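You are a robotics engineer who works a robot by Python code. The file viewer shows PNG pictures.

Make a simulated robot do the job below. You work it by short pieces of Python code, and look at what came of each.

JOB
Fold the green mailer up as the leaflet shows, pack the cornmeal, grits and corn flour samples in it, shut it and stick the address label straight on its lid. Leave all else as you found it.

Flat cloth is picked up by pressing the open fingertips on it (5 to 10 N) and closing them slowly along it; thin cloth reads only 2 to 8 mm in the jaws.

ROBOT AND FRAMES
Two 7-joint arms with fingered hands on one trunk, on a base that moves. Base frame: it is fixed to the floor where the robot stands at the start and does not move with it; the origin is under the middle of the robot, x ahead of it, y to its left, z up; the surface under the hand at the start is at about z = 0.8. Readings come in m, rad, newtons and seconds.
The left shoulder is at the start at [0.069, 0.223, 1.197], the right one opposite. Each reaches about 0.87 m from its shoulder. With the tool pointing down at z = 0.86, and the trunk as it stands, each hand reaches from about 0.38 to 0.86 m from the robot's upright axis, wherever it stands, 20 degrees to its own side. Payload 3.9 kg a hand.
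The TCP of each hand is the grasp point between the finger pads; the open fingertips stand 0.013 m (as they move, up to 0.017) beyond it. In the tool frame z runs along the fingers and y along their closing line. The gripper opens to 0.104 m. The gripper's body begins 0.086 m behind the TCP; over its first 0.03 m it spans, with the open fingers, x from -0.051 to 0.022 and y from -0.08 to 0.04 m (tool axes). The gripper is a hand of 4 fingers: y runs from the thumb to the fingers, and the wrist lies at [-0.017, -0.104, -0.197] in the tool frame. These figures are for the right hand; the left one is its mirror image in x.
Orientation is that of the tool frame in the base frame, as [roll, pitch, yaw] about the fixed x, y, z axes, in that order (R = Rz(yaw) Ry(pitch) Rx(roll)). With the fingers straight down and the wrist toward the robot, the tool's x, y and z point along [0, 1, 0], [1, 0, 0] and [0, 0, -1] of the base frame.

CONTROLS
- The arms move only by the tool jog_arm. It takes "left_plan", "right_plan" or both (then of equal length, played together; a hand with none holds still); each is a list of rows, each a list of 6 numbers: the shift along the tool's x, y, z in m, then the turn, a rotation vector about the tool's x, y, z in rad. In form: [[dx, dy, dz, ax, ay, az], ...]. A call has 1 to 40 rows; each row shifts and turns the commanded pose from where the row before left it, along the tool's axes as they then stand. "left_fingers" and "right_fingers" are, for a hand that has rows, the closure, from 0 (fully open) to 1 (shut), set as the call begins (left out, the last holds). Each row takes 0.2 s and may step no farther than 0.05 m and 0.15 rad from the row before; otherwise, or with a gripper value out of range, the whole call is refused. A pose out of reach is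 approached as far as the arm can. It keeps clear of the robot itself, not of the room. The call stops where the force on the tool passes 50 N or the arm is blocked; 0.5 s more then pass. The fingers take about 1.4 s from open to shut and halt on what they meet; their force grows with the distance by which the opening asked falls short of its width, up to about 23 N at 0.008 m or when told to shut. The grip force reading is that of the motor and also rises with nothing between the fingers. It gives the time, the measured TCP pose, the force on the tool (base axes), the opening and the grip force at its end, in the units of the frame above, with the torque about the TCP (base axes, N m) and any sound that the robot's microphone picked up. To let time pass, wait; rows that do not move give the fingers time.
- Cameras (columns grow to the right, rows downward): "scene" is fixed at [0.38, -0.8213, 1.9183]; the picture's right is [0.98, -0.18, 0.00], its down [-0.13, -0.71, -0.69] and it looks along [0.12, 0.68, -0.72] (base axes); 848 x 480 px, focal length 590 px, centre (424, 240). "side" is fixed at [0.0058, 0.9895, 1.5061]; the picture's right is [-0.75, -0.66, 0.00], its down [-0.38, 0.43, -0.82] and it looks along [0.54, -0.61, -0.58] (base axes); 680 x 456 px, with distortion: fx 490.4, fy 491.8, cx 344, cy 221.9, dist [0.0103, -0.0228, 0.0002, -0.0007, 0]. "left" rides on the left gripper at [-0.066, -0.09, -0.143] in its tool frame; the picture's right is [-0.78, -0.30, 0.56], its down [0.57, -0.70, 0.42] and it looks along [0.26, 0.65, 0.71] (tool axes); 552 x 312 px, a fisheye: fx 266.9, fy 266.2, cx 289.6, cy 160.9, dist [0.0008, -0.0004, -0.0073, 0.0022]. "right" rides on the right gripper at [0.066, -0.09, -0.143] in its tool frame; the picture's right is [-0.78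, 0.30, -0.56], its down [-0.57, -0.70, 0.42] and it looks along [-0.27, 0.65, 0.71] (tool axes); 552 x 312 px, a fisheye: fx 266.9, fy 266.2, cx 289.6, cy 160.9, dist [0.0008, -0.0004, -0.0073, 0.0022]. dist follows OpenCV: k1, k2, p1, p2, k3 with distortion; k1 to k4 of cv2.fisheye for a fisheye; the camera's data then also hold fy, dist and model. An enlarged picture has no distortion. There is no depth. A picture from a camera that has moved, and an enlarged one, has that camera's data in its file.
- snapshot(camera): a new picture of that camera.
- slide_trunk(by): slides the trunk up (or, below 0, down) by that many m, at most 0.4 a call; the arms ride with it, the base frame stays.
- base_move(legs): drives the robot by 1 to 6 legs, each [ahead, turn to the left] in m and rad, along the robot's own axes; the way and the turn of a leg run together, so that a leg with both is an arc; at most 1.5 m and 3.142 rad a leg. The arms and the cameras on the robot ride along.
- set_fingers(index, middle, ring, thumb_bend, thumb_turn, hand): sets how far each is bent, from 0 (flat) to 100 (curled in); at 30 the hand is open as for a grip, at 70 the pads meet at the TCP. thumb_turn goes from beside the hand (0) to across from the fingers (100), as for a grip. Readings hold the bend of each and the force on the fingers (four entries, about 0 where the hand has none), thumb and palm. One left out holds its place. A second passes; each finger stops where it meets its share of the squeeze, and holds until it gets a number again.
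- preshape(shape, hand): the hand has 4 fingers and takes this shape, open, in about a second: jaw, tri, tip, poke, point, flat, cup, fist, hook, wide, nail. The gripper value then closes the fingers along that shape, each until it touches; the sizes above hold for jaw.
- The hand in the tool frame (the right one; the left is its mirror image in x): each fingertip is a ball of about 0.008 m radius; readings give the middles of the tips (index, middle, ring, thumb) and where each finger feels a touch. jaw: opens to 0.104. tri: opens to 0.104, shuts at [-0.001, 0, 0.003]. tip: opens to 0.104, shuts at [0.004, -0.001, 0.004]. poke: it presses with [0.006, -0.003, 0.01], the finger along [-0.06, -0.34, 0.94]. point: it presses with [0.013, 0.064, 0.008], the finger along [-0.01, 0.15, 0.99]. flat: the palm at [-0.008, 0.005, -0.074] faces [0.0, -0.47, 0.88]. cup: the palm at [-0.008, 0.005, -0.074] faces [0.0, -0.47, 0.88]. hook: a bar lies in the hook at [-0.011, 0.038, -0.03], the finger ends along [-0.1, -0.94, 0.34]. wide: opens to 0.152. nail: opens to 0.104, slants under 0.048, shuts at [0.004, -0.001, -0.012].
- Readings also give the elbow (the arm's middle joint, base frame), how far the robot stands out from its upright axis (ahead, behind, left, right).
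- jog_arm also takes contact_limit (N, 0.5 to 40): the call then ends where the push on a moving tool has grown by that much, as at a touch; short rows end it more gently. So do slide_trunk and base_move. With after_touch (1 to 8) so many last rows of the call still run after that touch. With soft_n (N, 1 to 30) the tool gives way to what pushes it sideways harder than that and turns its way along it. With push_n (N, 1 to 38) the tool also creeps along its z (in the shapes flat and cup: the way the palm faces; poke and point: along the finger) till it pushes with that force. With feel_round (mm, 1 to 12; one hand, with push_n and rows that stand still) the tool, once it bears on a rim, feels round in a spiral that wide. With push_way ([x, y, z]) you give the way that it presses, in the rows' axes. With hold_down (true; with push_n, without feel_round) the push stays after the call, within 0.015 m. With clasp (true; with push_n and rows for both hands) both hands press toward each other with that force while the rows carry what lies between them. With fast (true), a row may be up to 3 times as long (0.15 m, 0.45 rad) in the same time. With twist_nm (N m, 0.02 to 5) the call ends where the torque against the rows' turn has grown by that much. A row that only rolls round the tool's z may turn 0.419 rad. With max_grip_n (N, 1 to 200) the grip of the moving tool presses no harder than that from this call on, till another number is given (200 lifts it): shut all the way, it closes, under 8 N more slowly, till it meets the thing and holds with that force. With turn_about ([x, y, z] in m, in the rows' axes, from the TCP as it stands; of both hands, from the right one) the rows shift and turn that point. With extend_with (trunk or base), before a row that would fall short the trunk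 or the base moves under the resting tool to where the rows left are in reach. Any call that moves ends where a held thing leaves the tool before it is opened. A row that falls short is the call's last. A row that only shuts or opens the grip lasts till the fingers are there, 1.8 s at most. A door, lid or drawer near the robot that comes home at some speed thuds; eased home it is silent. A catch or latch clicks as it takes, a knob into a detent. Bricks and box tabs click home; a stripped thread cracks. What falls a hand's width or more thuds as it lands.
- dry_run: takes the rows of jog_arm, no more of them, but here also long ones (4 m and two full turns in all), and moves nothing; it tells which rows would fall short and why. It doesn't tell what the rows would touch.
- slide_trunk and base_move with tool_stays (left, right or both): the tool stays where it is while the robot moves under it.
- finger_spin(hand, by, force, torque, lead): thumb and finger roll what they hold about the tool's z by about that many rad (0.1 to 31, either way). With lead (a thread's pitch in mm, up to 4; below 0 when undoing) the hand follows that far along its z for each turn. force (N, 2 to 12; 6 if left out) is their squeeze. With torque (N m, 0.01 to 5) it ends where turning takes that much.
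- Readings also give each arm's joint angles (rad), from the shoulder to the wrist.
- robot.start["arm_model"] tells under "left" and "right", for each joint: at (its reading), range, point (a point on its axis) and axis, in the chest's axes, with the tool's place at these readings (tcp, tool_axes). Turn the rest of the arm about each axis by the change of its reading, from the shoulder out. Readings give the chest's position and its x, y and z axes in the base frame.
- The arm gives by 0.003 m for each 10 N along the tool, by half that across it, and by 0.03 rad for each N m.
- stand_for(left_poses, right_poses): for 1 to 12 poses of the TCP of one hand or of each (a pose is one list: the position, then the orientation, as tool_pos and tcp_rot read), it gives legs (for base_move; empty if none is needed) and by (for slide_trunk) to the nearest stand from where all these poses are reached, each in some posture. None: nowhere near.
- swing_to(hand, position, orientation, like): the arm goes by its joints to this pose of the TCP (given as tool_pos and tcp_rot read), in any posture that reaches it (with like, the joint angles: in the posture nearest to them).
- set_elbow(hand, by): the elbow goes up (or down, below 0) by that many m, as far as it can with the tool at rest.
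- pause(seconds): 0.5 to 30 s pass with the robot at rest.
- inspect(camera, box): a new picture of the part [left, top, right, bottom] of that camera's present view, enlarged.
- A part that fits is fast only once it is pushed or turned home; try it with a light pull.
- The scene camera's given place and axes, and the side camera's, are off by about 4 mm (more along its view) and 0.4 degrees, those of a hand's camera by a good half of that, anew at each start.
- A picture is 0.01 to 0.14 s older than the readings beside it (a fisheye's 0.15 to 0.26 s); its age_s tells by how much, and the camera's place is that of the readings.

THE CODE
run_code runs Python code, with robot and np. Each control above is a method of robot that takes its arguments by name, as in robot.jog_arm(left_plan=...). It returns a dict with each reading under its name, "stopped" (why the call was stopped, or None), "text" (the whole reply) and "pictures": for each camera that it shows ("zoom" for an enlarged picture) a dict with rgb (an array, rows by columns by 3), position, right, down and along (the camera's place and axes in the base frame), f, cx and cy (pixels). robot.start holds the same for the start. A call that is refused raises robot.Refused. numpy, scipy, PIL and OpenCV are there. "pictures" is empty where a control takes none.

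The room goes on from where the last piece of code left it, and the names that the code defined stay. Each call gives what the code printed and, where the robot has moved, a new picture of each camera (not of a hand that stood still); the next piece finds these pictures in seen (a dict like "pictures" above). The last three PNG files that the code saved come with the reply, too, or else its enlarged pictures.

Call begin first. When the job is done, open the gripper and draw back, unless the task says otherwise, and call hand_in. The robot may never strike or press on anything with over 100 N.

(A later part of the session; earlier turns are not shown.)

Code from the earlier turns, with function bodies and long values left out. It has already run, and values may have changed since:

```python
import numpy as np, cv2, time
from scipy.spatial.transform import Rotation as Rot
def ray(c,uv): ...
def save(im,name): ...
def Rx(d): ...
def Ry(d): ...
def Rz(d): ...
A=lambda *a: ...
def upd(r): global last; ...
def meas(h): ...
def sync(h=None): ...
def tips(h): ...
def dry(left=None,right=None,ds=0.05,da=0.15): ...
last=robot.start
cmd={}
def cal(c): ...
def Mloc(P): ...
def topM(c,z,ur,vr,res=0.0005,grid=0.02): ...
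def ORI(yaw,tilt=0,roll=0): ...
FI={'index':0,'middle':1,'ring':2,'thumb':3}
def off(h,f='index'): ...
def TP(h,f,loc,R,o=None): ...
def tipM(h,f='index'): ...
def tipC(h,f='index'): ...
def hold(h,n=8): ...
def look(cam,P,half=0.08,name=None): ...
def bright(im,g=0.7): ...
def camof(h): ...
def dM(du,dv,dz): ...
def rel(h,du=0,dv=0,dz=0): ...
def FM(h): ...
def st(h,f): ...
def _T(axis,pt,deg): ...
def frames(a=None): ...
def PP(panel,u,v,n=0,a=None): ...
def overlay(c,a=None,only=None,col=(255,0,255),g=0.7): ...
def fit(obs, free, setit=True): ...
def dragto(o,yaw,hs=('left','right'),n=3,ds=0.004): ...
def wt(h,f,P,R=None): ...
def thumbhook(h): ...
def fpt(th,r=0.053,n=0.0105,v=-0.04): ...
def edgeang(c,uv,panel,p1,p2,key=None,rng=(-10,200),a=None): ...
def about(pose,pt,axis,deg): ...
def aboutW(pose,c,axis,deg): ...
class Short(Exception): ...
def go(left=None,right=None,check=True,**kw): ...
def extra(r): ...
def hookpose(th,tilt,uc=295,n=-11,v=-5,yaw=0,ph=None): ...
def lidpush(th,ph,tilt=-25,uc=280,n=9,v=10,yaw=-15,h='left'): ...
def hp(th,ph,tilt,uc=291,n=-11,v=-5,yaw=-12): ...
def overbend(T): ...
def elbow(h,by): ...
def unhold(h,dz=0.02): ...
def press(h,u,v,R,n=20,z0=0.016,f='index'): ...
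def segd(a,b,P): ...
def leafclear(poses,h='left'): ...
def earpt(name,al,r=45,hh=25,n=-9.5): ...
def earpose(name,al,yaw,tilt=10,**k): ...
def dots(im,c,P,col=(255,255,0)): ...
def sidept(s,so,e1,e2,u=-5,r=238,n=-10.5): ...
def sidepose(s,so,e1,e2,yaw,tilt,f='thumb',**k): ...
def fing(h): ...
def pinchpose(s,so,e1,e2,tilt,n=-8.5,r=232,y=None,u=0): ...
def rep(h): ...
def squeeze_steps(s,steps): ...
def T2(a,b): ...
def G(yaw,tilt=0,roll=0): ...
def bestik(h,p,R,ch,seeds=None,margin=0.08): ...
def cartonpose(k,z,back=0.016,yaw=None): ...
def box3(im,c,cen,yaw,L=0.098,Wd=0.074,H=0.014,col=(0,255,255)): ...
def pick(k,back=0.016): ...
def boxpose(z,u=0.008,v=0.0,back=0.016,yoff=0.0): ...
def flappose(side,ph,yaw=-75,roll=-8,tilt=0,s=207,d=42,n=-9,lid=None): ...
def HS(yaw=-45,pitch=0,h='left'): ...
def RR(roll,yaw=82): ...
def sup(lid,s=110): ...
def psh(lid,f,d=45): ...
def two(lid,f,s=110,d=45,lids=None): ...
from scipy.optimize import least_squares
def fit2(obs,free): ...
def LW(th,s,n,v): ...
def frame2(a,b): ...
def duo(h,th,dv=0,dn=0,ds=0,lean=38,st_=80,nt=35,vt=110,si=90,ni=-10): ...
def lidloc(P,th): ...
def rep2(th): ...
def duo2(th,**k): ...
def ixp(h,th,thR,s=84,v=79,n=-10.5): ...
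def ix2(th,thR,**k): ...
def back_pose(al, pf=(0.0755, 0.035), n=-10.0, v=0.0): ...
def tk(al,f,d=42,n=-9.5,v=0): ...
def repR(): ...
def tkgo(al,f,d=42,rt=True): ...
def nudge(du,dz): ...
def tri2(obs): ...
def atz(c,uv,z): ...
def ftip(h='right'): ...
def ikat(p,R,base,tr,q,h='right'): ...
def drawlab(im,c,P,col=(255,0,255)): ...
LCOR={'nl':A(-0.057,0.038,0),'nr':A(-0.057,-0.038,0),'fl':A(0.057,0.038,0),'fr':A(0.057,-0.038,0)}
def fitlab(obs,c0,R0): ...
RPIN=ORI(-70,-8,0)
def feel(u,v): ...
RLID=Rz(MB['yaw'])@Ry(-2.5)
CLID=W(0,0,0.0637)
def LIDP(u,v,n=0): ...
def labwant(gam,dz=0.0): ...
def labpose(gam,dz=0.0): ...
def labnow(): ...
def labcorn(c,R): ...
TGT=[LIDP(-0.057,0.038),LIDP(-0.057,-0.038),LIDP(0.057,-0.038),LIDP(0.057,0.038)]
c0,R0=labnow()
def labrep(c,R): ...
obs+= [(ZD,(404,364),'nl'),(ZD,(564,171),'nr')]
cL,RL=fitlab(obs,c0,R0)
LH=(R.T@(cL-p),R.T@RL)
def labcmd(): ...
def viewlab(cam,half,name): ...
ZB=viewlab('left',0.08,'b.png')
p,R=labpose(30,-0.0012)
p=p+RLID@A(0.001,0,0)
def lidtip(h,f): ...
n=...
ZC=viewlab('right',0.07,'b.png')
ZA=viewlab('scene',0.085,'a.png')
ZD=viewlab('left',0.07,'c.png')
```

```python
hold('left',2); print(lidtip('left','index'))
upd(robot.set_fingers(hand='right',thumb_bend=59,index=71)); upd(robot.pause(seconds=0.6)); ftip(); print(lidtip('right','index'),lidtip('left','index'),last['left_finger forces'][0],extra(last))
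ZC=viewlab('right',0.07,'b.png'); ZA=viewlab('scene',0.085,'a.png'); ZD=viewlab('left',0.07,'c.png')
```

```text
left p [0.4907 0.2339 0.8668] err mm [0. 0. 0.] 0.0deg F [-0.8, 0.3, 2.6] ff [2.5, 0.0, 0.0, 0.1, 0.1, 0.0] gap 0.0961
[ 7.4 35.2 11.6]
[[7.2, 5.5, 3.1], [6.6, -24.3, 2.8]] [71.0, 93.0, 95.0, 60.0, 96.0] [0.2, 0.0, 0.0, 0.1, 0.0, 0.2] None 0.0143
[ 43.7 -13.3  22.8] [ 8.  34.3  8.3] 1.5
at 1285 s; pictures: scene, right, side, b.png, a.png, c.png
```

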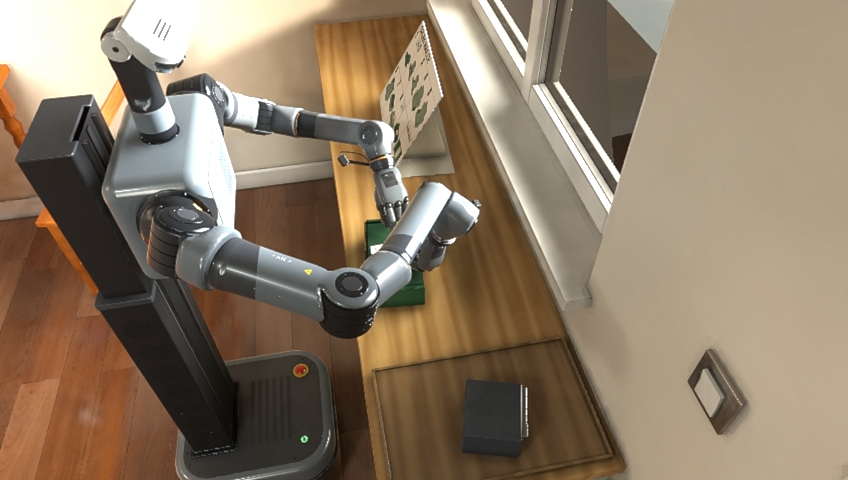

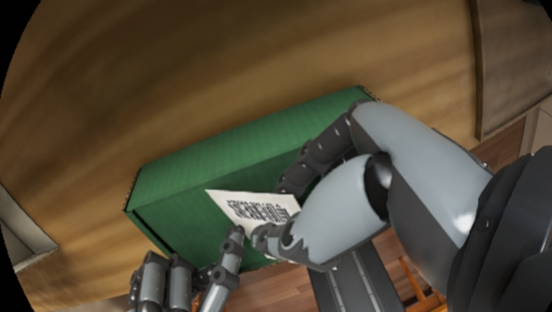

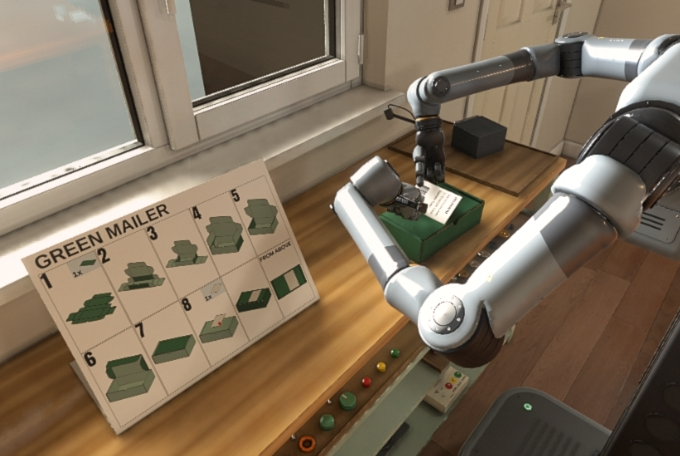

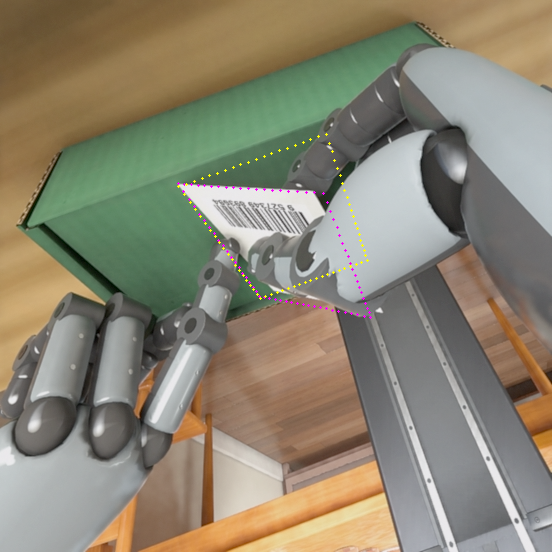

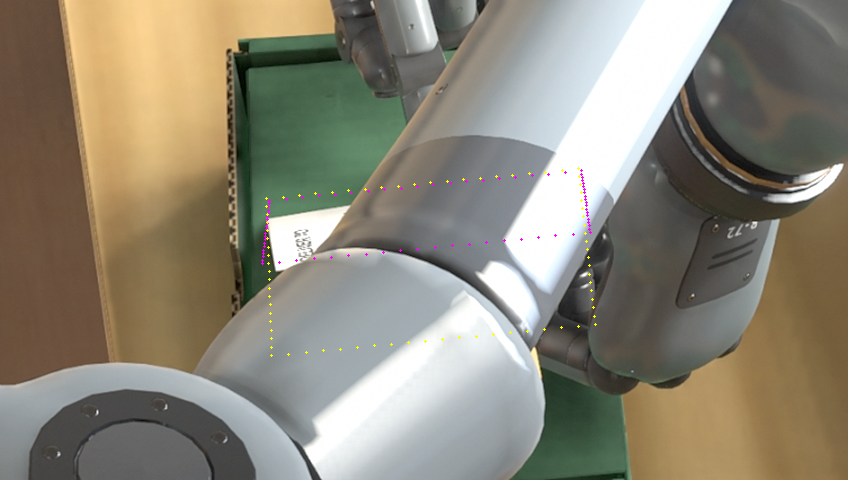

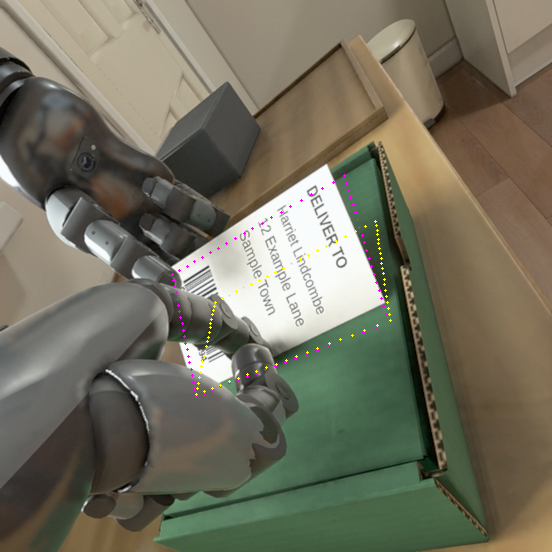

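```python
upd(robot.set_fingers(hand='right',thumb_bend=68)); ftip()
upd(robot.set_fingers(hand='right',thumb_bend=72,index=73)); upd(robot.pause(seconds=0.5)); ftip()
sync('left')
go(left=(meas('left')[0]+A(0,0.002,0.012),cmd['left'][1]),ds=0.004,free=False,quiet=True)
go(left=TP('left','index',(-0.085,0.16,0.135),ORI(-75,-8,0)),ds=0.015,quiet=True); ftip()
go(right=(cmd['right'][0]+A(0,0,0.015),cmd['right'][1]),ds=0.003,free=False,hold=3); ftip()
ZC=viewlab('right',0.07,'d.png'); ZA=viewlab('scene',0.085,'a.png'); ZB=viewlab('left',0.08,'b.png'); ZD=viewlab('side',0.07,'c.png')
```

```text
[[7.2, 5.5, 3.1], [7.3, -12.5, 2.8]] [71.0, 93.0, 95.0, 68.0, 97.0] [0.2, 0.1, 0.1, 0.0, 0.0, 0.0] None 0.0033
[[7.0, 4.5, 1.4], [6.8, -7.0, 0.9]] [72.0, 93.0, 95.0, 68.0, 97.0] [10.2, 0.0, 0.0, 0.0, 10.0, 0.1] [[0.0069, 0.0, 0.0011], None, None, [0.0068, -0.001, 0.0014]] 0.0
[[7.0, 4.5, 1.4], [6.8, -7.0, 0.9]] [72.0, 93.0, 95.0, 68.0, 97.0] [9.9, 0.1, 0.0, 0.0, 10.0, 0.0] [[0.0069, 0.0005, 0.0011], None, None, [0.0068, -0.0009, 0.0012]] 0.0
  right p [0.5174 0.1153 0.9123] err mm [-0.2 -1.5  0.3] 0.2deg F [-0.6, 0.5, 0.2] ff [9.9, 0.0, 0.1, 0.0, 10.0, 0.1] gap 0.0
[[7.0, 4.5, 1.4], [6.8, -7.0, 0.9]] [72.0, 93.0, 95.0, 68.0, 97.0] [9.9, 0.0, 0.1, 0.0, 10.0, 0.1] [[0.0073, -0.0005, 0.0011], None, None, [0.007, -0.001, 0.0015]] 0.0
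at 1293 s; pictures: scene, right, left, side, a.png, b.png, c.png
```

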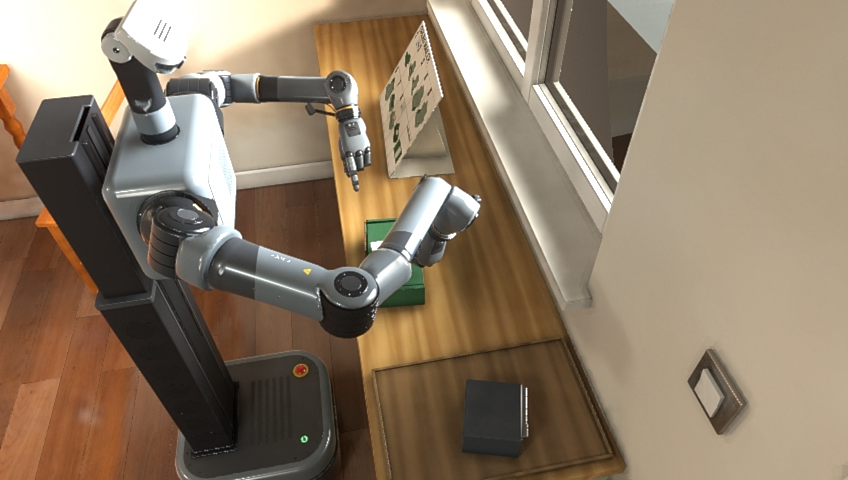

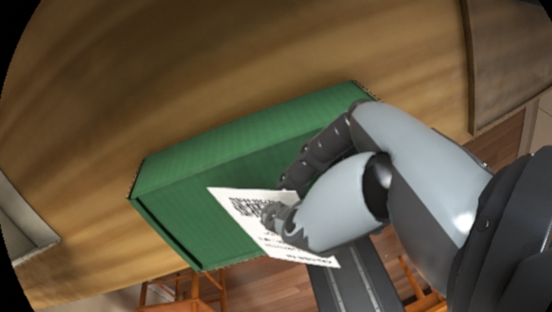

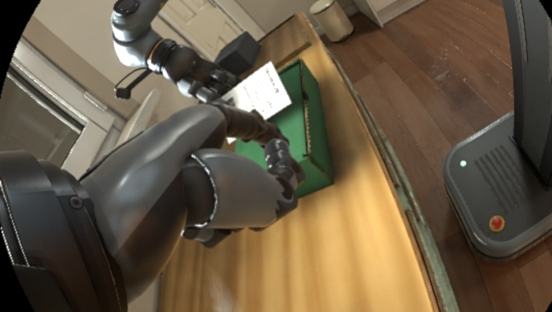

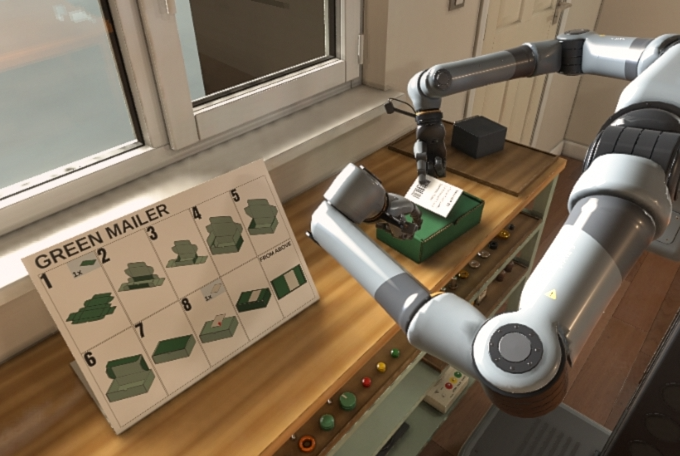

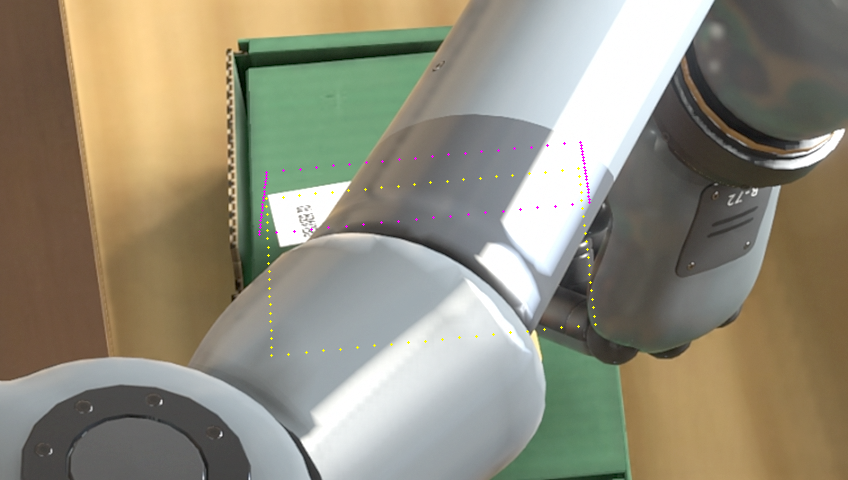

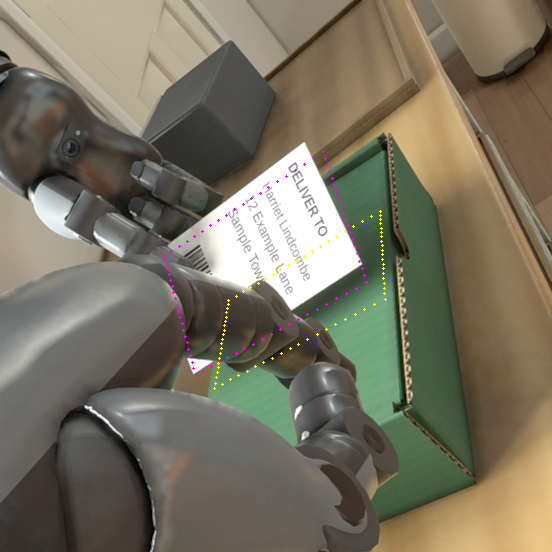

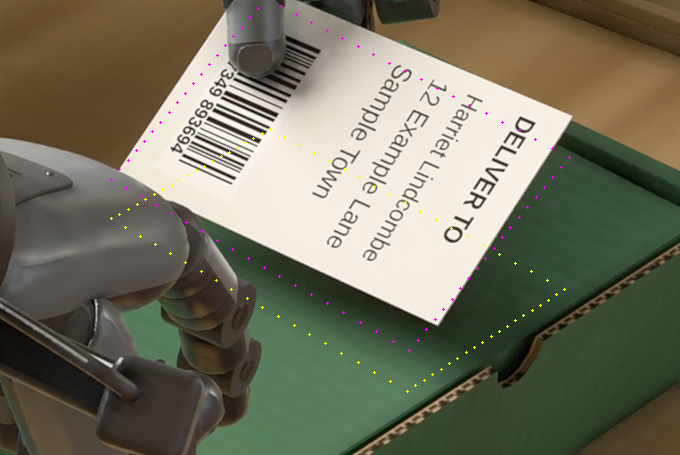

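```python
obs=[(ZA,(267,194),'nl'),(ZA,(280,246),'nr'),(ZB,(361,266),'nl'),(ZB,(305,142),'nr'),(ZB,(193,374),'fl'),(ZD,(438,326),'nl'),(ZD,(573,117),'nr'),(ZD,(118,170),'fl')]
c0,R0=labcmd(); cL,RL=fitlab(obs,c0,R0); labrep(cL,RL)
p,R=cmd['right']; LH=(R.T@(cL-p),R.T@RL)
PP_=A(0.007,-0.001,0.0012); PL=LH[1].T@(PP_-LH[0]); print('pinch in label',PL,'normal in tool',LH[1][:,2],'x in label',LH[1][0])
ENV={'tip':((0.007,0.005,0.0014),0.008),'iDIP':((0.008,0.02,-0.012),0.0095),'iPIP':((0.01,0.032,-0.033),0.011),'mPIP':((-0.012,0.026,-0.028),0.011),'mDIP':((-0.012,0.003,-0.03),0.0095),'rPIP':((-0.034,0.024,-0.032),0.011),'rMCP':((-0.038,0.03,-0.085),0.012),'iMCP':((0.012,0.03,-0.085),0.012)}
def clear(p,R):
    out={}
    for k,(t,r) in ENV.items():
        q=(p+R@np.array(t)-CLID)@RLID; du=max(0,q[0]-0.064); dv=max(0,abs(q[1])-0.117); h=max(0,q[2])
        out[k]=round((np.sqrt(du**2+dv**2+h**2)-r)*1000,1)
    return out
def att(H,ba,bl):
    # pinch H over the lid, on the label's arc about its near edge; hand tilted ba about the short axis and bl about the long one
    L=PL[0]+0.057; be=np.arcsin(H/L)
    P=LIDP(-0.057+L*np.cos(be),PL[1],H)
    R=RLID@Ry(-ba)@Rx(-bl)@LH[1].T
    return (P-R@PP_,R)
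for H,ba,bl in((0.045,20,8),(0.033,19,8),(0.028,20,11),(0.023,22,14),(0.023,24,10),(0.018,27,17),(0.015,32,20)):
    p,R=att(H,ba,bl); c=p+R@LH[0]; Rr=R@LH[1]
    print(H,ba,bl,'beta',round(np.degrees(np.arcsin(H/(PL[0]+0.057))),1),clear(p,R),'free nl,nr n:',[round(((c+Rr@LCOR[k]-CLID)@RLID)[2]*1000,1) for k in('nl','nr')],dry(right=(p,R)).split('\n')[0])
```

```text
res [0.8 0.2 1.3 0.6 1.2 0.8 0.3 1.5]
corners (lid mm) {'nl': [-54.3, 24.9, 15.7], 'nr': [-47.7, -38.7, 56.7], 'fl': [59.1, 36.5, 15.2], 'fr': [65.7, -27.1, 56.3]} euler [-32.7   0.2   5.8]
pinch in label [ 0.0364 -0.0167  0.0002] normal in tool [-0.0025 -0.999   0.0448] x in label [ 0.8462  0.5329 -0.0025]
0.045 20 8 beta 28.8 {'tip': np.float64(31.3), 'iDIP': np.float64(19.2), 'iPIP': np.float64(12.1), 'mPIP': np.float64(11.7), 'mDIP': np.float64(35.4), 'rPIP': np.float64(9.8), 'rMCP': np.float64(15.6), 'iMCP': np.float64(29.6)} free nl,nr n: [np.float64(5.7), np.float64(15.6)] every row is in reach
0.033 19 8 beta 20.7 {'tip': np.float64(19.3), 'iDIP': np.float64(7.0), 'iPIP': np.float64(-0.4), 'mPIP': np.float64(-0.4), 'mDIP': np.float64(23.4), 'rPIP': np.float64(-2.0), 'rMCP': np.float64(3.4), 'iMCP': np.float64(21.1)} free nl,nr n: [np.float64(-4.8), np.float64(5.2)] every row is in reach
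0.028 20 11 beta 17.4 {'tip': np.float64(14.3), 'iDIP': np.float64(2.9), 'iPIP': np.float64(-3.3), 'mPIP': np.float64(-3.4), 'mDIP': np.float64(20.2), 'rPIP': np.float64(-4.6), 'rMCP': np.float64(3.5), 'iMCP': np.float64(21.2)} free nl,nr n: [np.float64(-14.0), np.float64(-0.3)] every row is in reach
0.023 22 14 beta 14.2 {'tip': np.float64(9.4), 'iDIP': np.float64(-1.0), 'iPIP': np.float64(-5.7), 'mPIP': np.float64(-6.3), 'mDIP': np.float64(17.0), 'rPIP': np.float64(-7.3), 'rMCP': np.float64(3.9), 'iMCP': np.float64(21.6)} free nl,nr n: [np.float64(-24.5), np.float64(-7.4)] every row is in reach
0.023 24 10 beta 14.2 {'tip': np.float64(9.4), 'iDIP': np.float64(-1.4), 'iPIP': np.float64(-6.8), 'mPIP': np.float64(-8.5), 'mDIP': np.float64(14.6), 'rPIP': np.float64(-11.0), 'rMCP': np.float64(-2.2), 'iMCP': np.float64(20.8)} free nl,nr n: [np.float64(-23.9), np.float64(-11.8)] every row is in reach
0.018 27 17 beta 11.1 {'tip': np.float64(4.7), 'iDIP': np.float64(-4.0), 'iPIP': np.float64(-6.6), 'mPIP': np.float64(-8.8), 'mDIP': np.float64(13.6), 'rPIP': np.float64(-10.7), 'rMCP': np.float64(4.6), 'iMCP': np.float64(23.3)} free nl,nr n: [np.float64(-38.9), np.float64(-19.1)] every row is in reach
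0.015 32 20 beta 9.2 {'tip': np.float64(2.0), 'iDIP': np.float64(-4.9), 'iPIP': np.float64(-5.4), 'mPIP': np.float64(-9.3), 'mDIP': np.float64(12.0), 'rPIP': np.float64(-11.0), 'rMCP': np.float64(6.9), 'iMCP': np.float64(25.9)} free nl,nr n: [np.float64(-50.5), np.float64(-28.5)] every row is in reach
at 1293 s; pictures: scene, side
```

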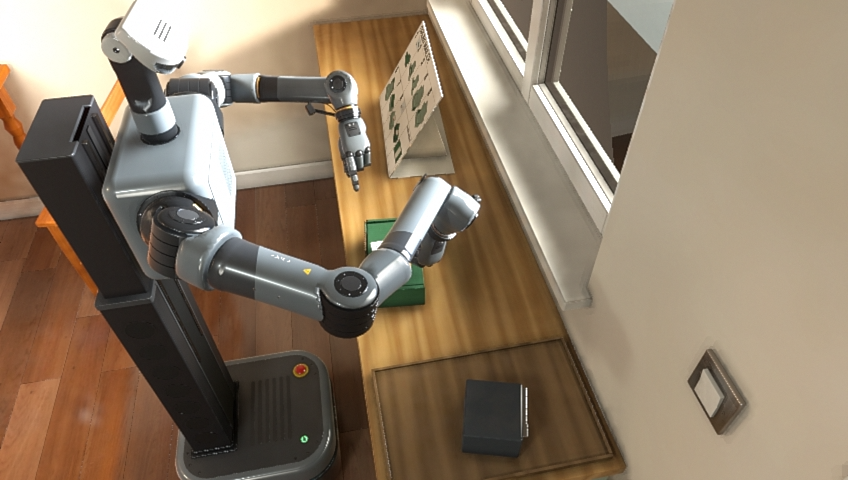

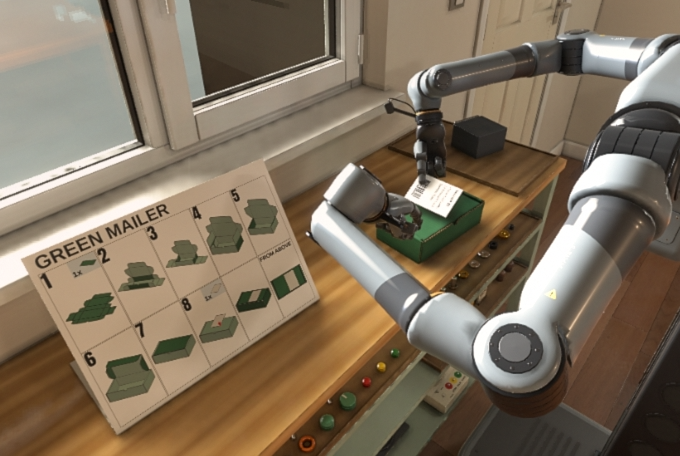

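```python
def att(H,ba,bl,du=0.0,dv=0.0,dz=0.0,yaw=0.0):
    L=PL[0]+0.057; be=np.arcsin(H/L)
    P=LIDP(-0.057+L*np.cos(be)+du,PL[1]+dv,H+dz)
    R=RLID@Rz(yaw)@Ry(-ba)@Rx(-bl)@LH[1].T
    return (P-R@PP_,R)
for H,ba,bl in((0.042,24,4),(0.042,24.5,2),(0.034,26,12),(0.028,29,19),(0.023,33,24),(0.021,35,26)):
    p,R=att(H,ba,bl); c=p+R@LH[0]; Rr=R@LH[1]; be=np.degrees(np.arcsin(H/(PL[0]+0.057)))
    reln=np.degrees(np.arccos((RLID@Ry(-be))[:,2]@Rr[:,2]))
    print(H,ba,bl,'beta',round(be,1),'rel',round(reln),{k:float(v) for k,v in clear(p,R).items()},[np.round(((c+Rr@LCOR[k]-CLID)@RLID)*1000,1).tolist() for k in('nl','nr')],dry(right=(p,R)).split('\n')[0])
go(right=[(cmd['right'][0]+A(0,0,0.012),cmd['right'][1]),att(0.042,24.5,2,dz=0.014),att(0.042,24.5,2,dz=0.005)],ds=0.004,da=0.05,free=False,hold=3); ftip()
ZC=viewlab('right',0.07,'d.png'); ZA=viewlab('scene',0.085,'a.png'); ZB=viewlab('left',0.08,'b.png'); ZD=viewlab('side',0.075,'c.png')
```

```text
0.042 24 4 beta 26.7 rel 5 {'tip': 28.4, 'iDIP': 16.4, 'iPIP': 9.3, 'mPIP': 6.9, 'mDIP': 30.1, 'rPIP': 2.9, 'rMCP': 7.3, 'iMCP': 27.9} [[-57.3, 37.9, 0.3], [-59.4, -38.0, 5.1]] every row is in reach
0.042 24.5 2 beta 26.7 rel 3 {'tip': 28.4, 'iDIP': 16.2, 'iPIP': 8.7, 'mPIP': 5.9, 'mDIP': 29.0, 'rPIP': 1.3, 'rMCP': 4.4, 'iMCP': 27.0} [[-57.7, 38.0, 1.3], [-58.8, -38.0, 3.7]] every row is in reach
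0.034 26 12 beta 21.3 rel 13 {'tip': 20.6, 'iDIP': 10.6, 'iPIP': 6.3, 'mPIP': 4.0, 'mDIP': 26.8, 'rPIP': 1.2, 'rMCP': 12.4, 'iMCP': 30.4} [[-48.9, 36.8, -17.4], [-55.8, -37.6, -3.2]] every row is in reach
0.028 29 19 beta 17.4 rel 22 {'tip': 14.8, 'iDIP': 7.0, 'iPIP': 5.5, 'mPIP': 2.7, 'mDIP': 24.6, 'rPIP': 0.6, 'rMCP': 18.0, 'iMCP': 33.8} [[-40.8, 34.9, -33.1], [-52.8, -36.9, -11.4]] every row is in reach
0.023 33 24 beta 14.2 rel 30 {'tip': 10.1, 'iDIP': 4.3, 'iPIP': 5.3, 'mPIP': 1.2, 'mDIP': 22.0, 'rPIP': -1.1, 'rMCP': 20.9, 'iMCP': 36.5} [[-32.6, 33.2, -46.7], [-49.4, -36.2, -20.8]] every row is in reach
0.021 35 26 beta 13.0 rel 34 {'tip': 8.3, 'iDIP': 3.4, 'iPIP': 5.4, 'mPIP': 0.7, 'mDIP': 20.9, 'rPIP': -1.9, 'rMCP': 21.8, 'iMCP': 37.7} [[-28.6, 32.4, -52.4], [-47.7, -35.9, -25.1]] every row is in reach
  right p [0.503  0.1125 0.9078] err mm [ 2.3 -0.7 -0.8] 0.2deg F [-0.6, 0.1, -0.1] ff [10.0, 0.0, 0.0, 0.0, 10.0, 0.1] gap 0.0
[[7.0, 4.5, 1.4], [6.8, -7.0, 0.9]] [72.0, 93.0, 95.0, 68.0, 97.0] [10.0, 0.0, 0.0, 0.0, 10.0, 0.1] [[0.0066, 0.0005, 0.0013], None, None, [0.008, -0.0011, 0.0008]] 0.0
at 1298 s; pictures: scene, right, side, a.png, b.png, c.png
```

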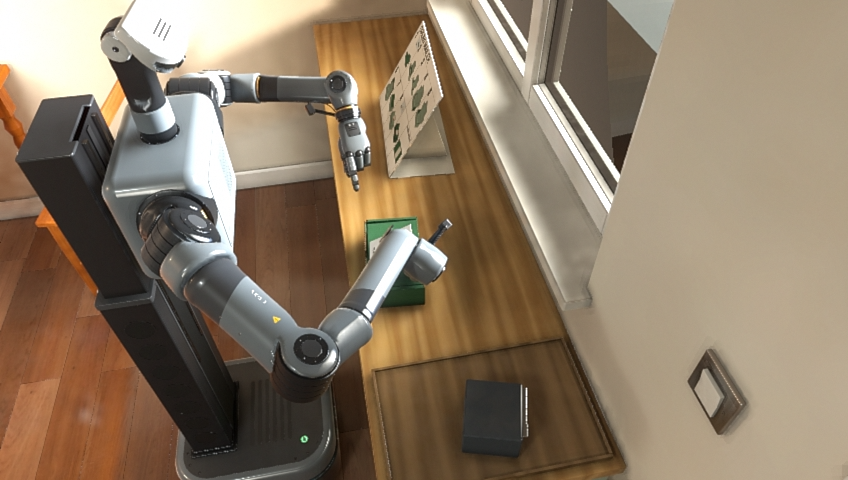

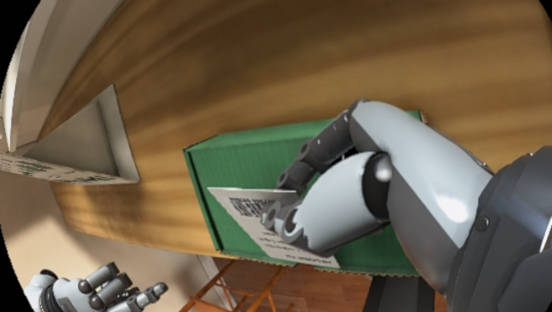

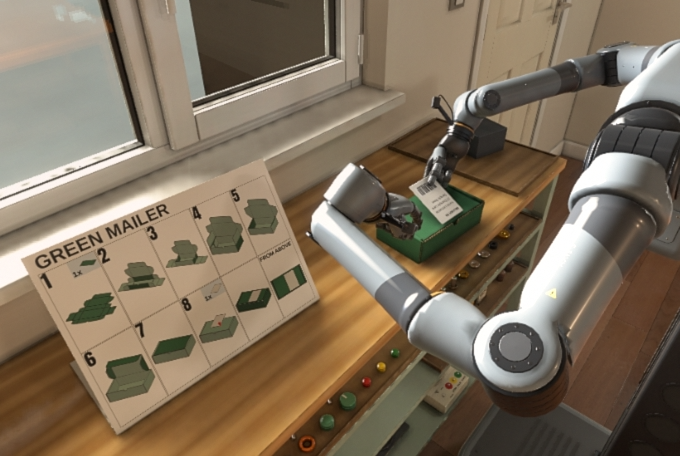

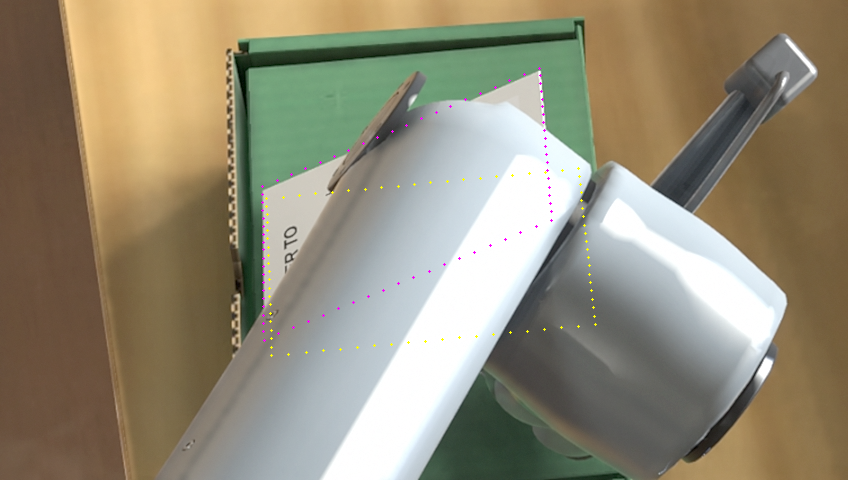

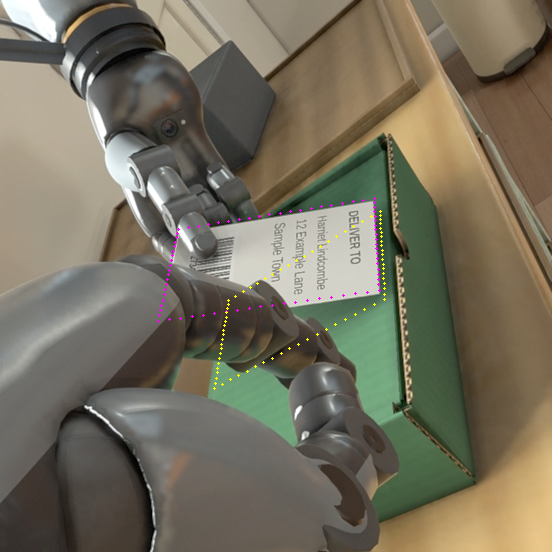

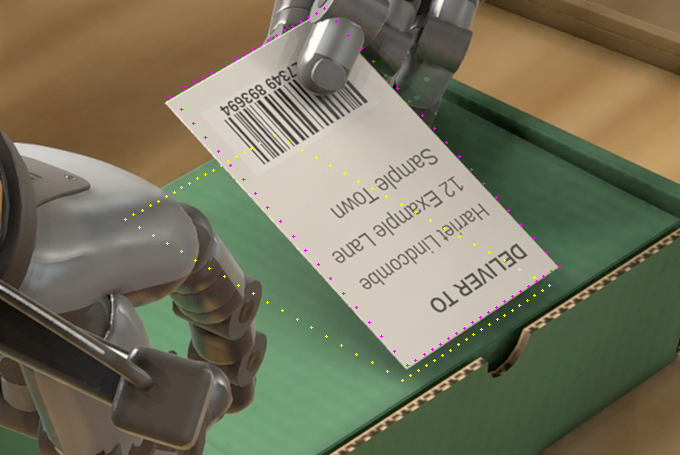

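```python
go(right=att(0.042,25.5,5,du=-0.001,dz=0.0),ds=0.001,da=0.02,free=False,hold=3); ftip()
ZA=viewlab('scene',0.085,'d.png')
for tb,ix in((70.5,72),(68.5,71.5),(65,71.5),(60,71.5)):
    upd(robot.set_fingers(hand='right',thumb_bend=tb,index=ix)); ftip()
upd(robot.pause(seconds=0.5)); print(lidtip('right','index'),lidtip('right','thumb'))
def labarc(be,du=0,dv=0,yaw=0):
    R=RLID@Rz(yaw)@Ry(-be); return LIDP(-0.057+du,dv,0)+R@A(0.057,0,0),R
def viewarc(cam,half,name,be):
    z=look(cam,LIDP(0,0,0.01),half); im=drawlab(bright(z['rgb']),z,labcorn(*labarc(be))); save(im,name); return z
ZA=viewarc('scene',0.085,'a.png',26.7); ZB=viewarc('left',0.08,'b.png',26.7); ZD=viewarc('side',0.075,'c.png',26.7)
```

```text
right p [0.501  0.1126 0.903 ] err mm [ 1.1 -0.6 -0.7] 0.3deg F [0.0, 0.9, -0.1] ff [9.9, 0.0, 0.0, 0.0, 9.9, 0.0] gap 0.0
[[7.0, 4.5, 1.4], [6.8, -7.0, 0.9]] [72.0, 93.0, 95.0, 68.0, 97.0] [9.9, 0.0, 0.0, 0.0, 9.9, 0.0] [[0.0068, -0.0003, 0.0009], None, None, [0.0068, -0.0013, 0.0009]] 0.0
[[7.2, 2.0, 1.1], [6.1, -11.2, 3.9]] [72.0, 93.0, 95.0, 70.0, 98.0] [2.6, 0.0, 0.0, 0.0, 2.6, 0.1] [[0.0073, -0.0042, 0.0015], None, None, [0.0065, -0.0047, 0.0042]] 0.0
[[7.5, 5.7, 3.5], [6.3, -12.9, 2.7]] [71.0, 93.0, 95.0, 67.0, 97.0] [0.0, 0.1, 0.1, 0.0, 0.0, 0.0] None 0.0031
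[[7.5, 5.7, 3.5], [7.1, -16.0, 3.3]] [71.0, 93.0, 95.0, 65.0, 97.0] [0.0, 0.0, 0.1, 0.0, 0.1, 0.0] None 0.0069
[[7.5, 5.7, 3.5], [5.9, -23.3, 3.0]] [71.0, 93.0, 95.0, 60.0, 96.0] [0.0, 0.1, 0.0, 0.0, 0.0, 0.0] None 0.0134
[ 28.7 -15.3  34.7] [ 15.7 -15.2  60.7]
at 1304 s; pictures: scene, right, side, a.png, b.png, c.png
```

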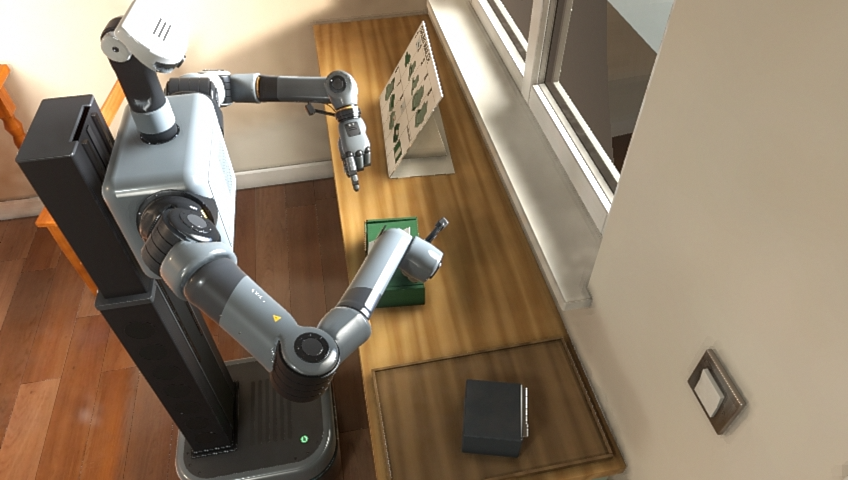

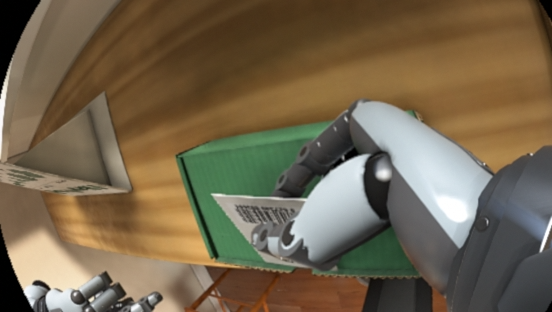

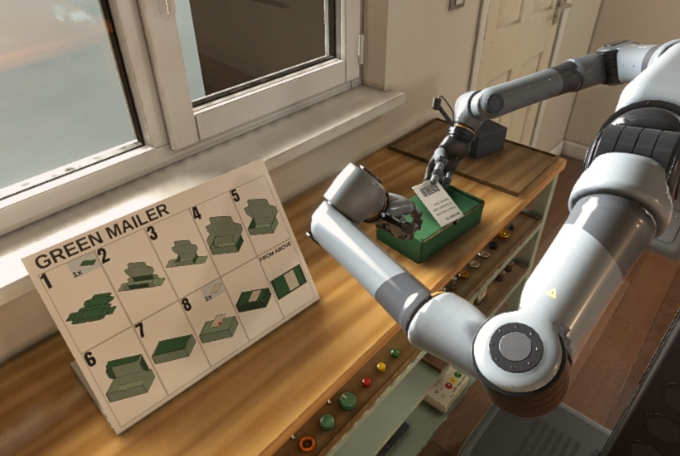

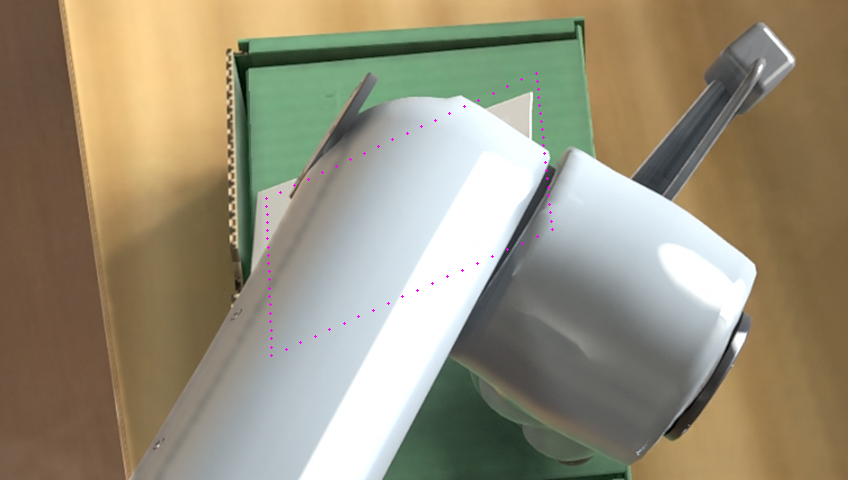

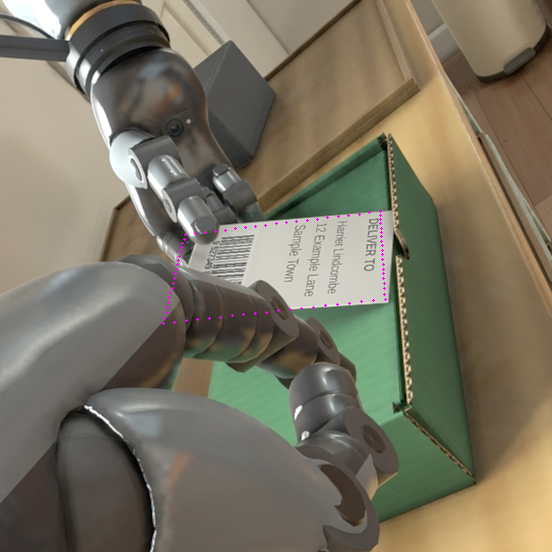

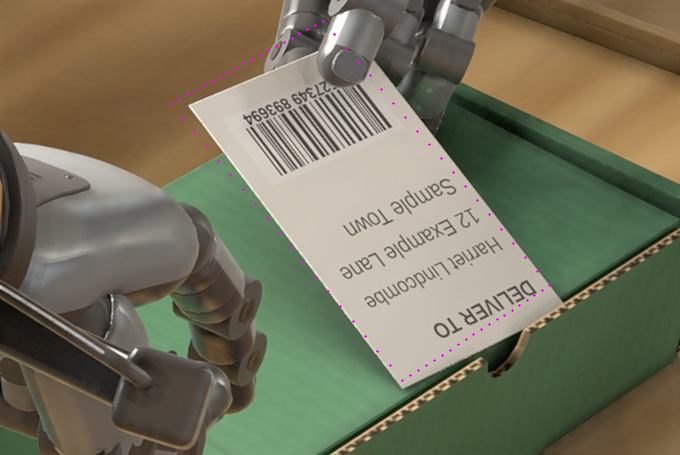

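```python
obs=[(ZA,(259,192),'nl'),(ZA,(532,93),'fl'),(ZB,(388,302),'nl'),(ZD,(402,388),'nl'),(ZD,(189,105),'fl')]
def fitlab2(obs,edges,c0,R0,flat=False):
    def f(x):
        c=c0+x[:3]/1000; R=Rot.from_rotvec(np.radians(x[3:])).as_matrix()@R0
        out=[np.cross(c+R@LCOR[k]-cal(z)['position'],ray(cal(z),uv))*1000 for z,uv,k in obs]
        for z,uv,k1,k2 in edges:
            P=c+R@LCOR[k1]; Q=c+R@LCOR[k2]; n=np.cross(Q-P,ray(cal(z),uv)); out.append([(P-cal(z)['position'])@n/np.linalg.norm(n)*1000])
        return np.concatenate(out)
    s=least_squares(f,np.zeros(6)+1e-3); x=s.x; print('res',np.round(s.fun,1))
    return c0+x[:3]/1000,Rot.from_rotvec(np.radians(x[3:])).as_matrix()@R0
edges=[(ZD,(563,300),'nr','fr'),(ZD,(385,71),'nr','fr'),(ZD,(310,55),'fl','fr'),(ZB,(385,210),'nr','fr'),(ZB,(230,226),'nr','fr'),(ZA,(252,260),'nl','nr')]
cL,RL=fitlab2(obs,edges,*labarc(26.7)); labrep(cL,RL)
print('index in label',RL.T@(tips('right')[0]-cL)*1000)
```

```text
res [-0.1 -0.1 -0.1  0.2  0.3  0.3  0.2 -0.4  0.6 -0.  -0.1  0.  -0.1  0.1 -0.1  0.8  0.9  0.  -0.2 -1.3  0.2]
corners (lid mm) {'nl': [-59.5, 41.4, 0.2], 'nr': [-66.5, -34.2, -1.8], 'fl': [43.3, 30.7, 48.3], 'fr': [36.3, -45.0, 46.4]} euler [  1.6 -25.   -6. ]
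index in label [42.4395 -9.4467 -6.8798]
at 1304 s; pictures: none, as the robot has not moved
```

```python
upd(robot.set_fingers(hand='right',thumb_bend=68)); ftip()
upd(robot.set_fingers(hand='right',thumb_bend=72,index=73)); upd(robot.pause(seconds=0.5)); ftip()
p,R=cmd['right']
go(right=[(p+RLID@A(0.002,0,0.006),R),(p+RLID@A(0.004,0,0.014),R)],ds=0.002,free=False,hold=3); ftip()
ZC=viewlab('right',0.07,'d.png'); ZA=viewlab('scene',0.085,'a.png'); ZB=viewlab('left',0.08,'b.png'); ZD=viewlab('side',0.08,'c.png')
```

```text
[[7.5, 5.7, 3.5], [6.9, -13.3, 3.3]] [71.0, 93.0, 95.0, 67.0, 97.0] [0.1, 0.0, 0.0, 0.0, 0.0, 0.0] None 0.0032
[[7.4, 3.2, 0.7], [7.9, -9.6, 2.7]] [72.0, 93.0, 95.0, 69.0, 97.0] [4.4, 0.1, 0.0, 0.1, 4.3, 0.0] [[0.0067, -0.0014, 0.0014], None, None, [0.007, -0.0027, 0.002]] 0.0
  right p [0.5037 0.1119 0.9181] err mm [ 0.5 -1.   0.2] 0.5deg F [-0.1, -0.5, -0.2] ff [9.1, 0.0, 0.0, 0.0, 9.1, 0.0] gap 0.0
[[7.7, 6.0, 0.8], [8.6, -6.1, 2.2]] [71.0, 93.0, 95.0, 70.0, 97.0] [9.1, 0.0, 0.0, 0.0, 9.1, 0.0] [[0.0066, 0.0012, 0.0021], None, None, [0.0072, 0.0006, 0.002]] 0.0
at 1309 s; pictures: scene, right, side, a.png, b.png, c.png
```

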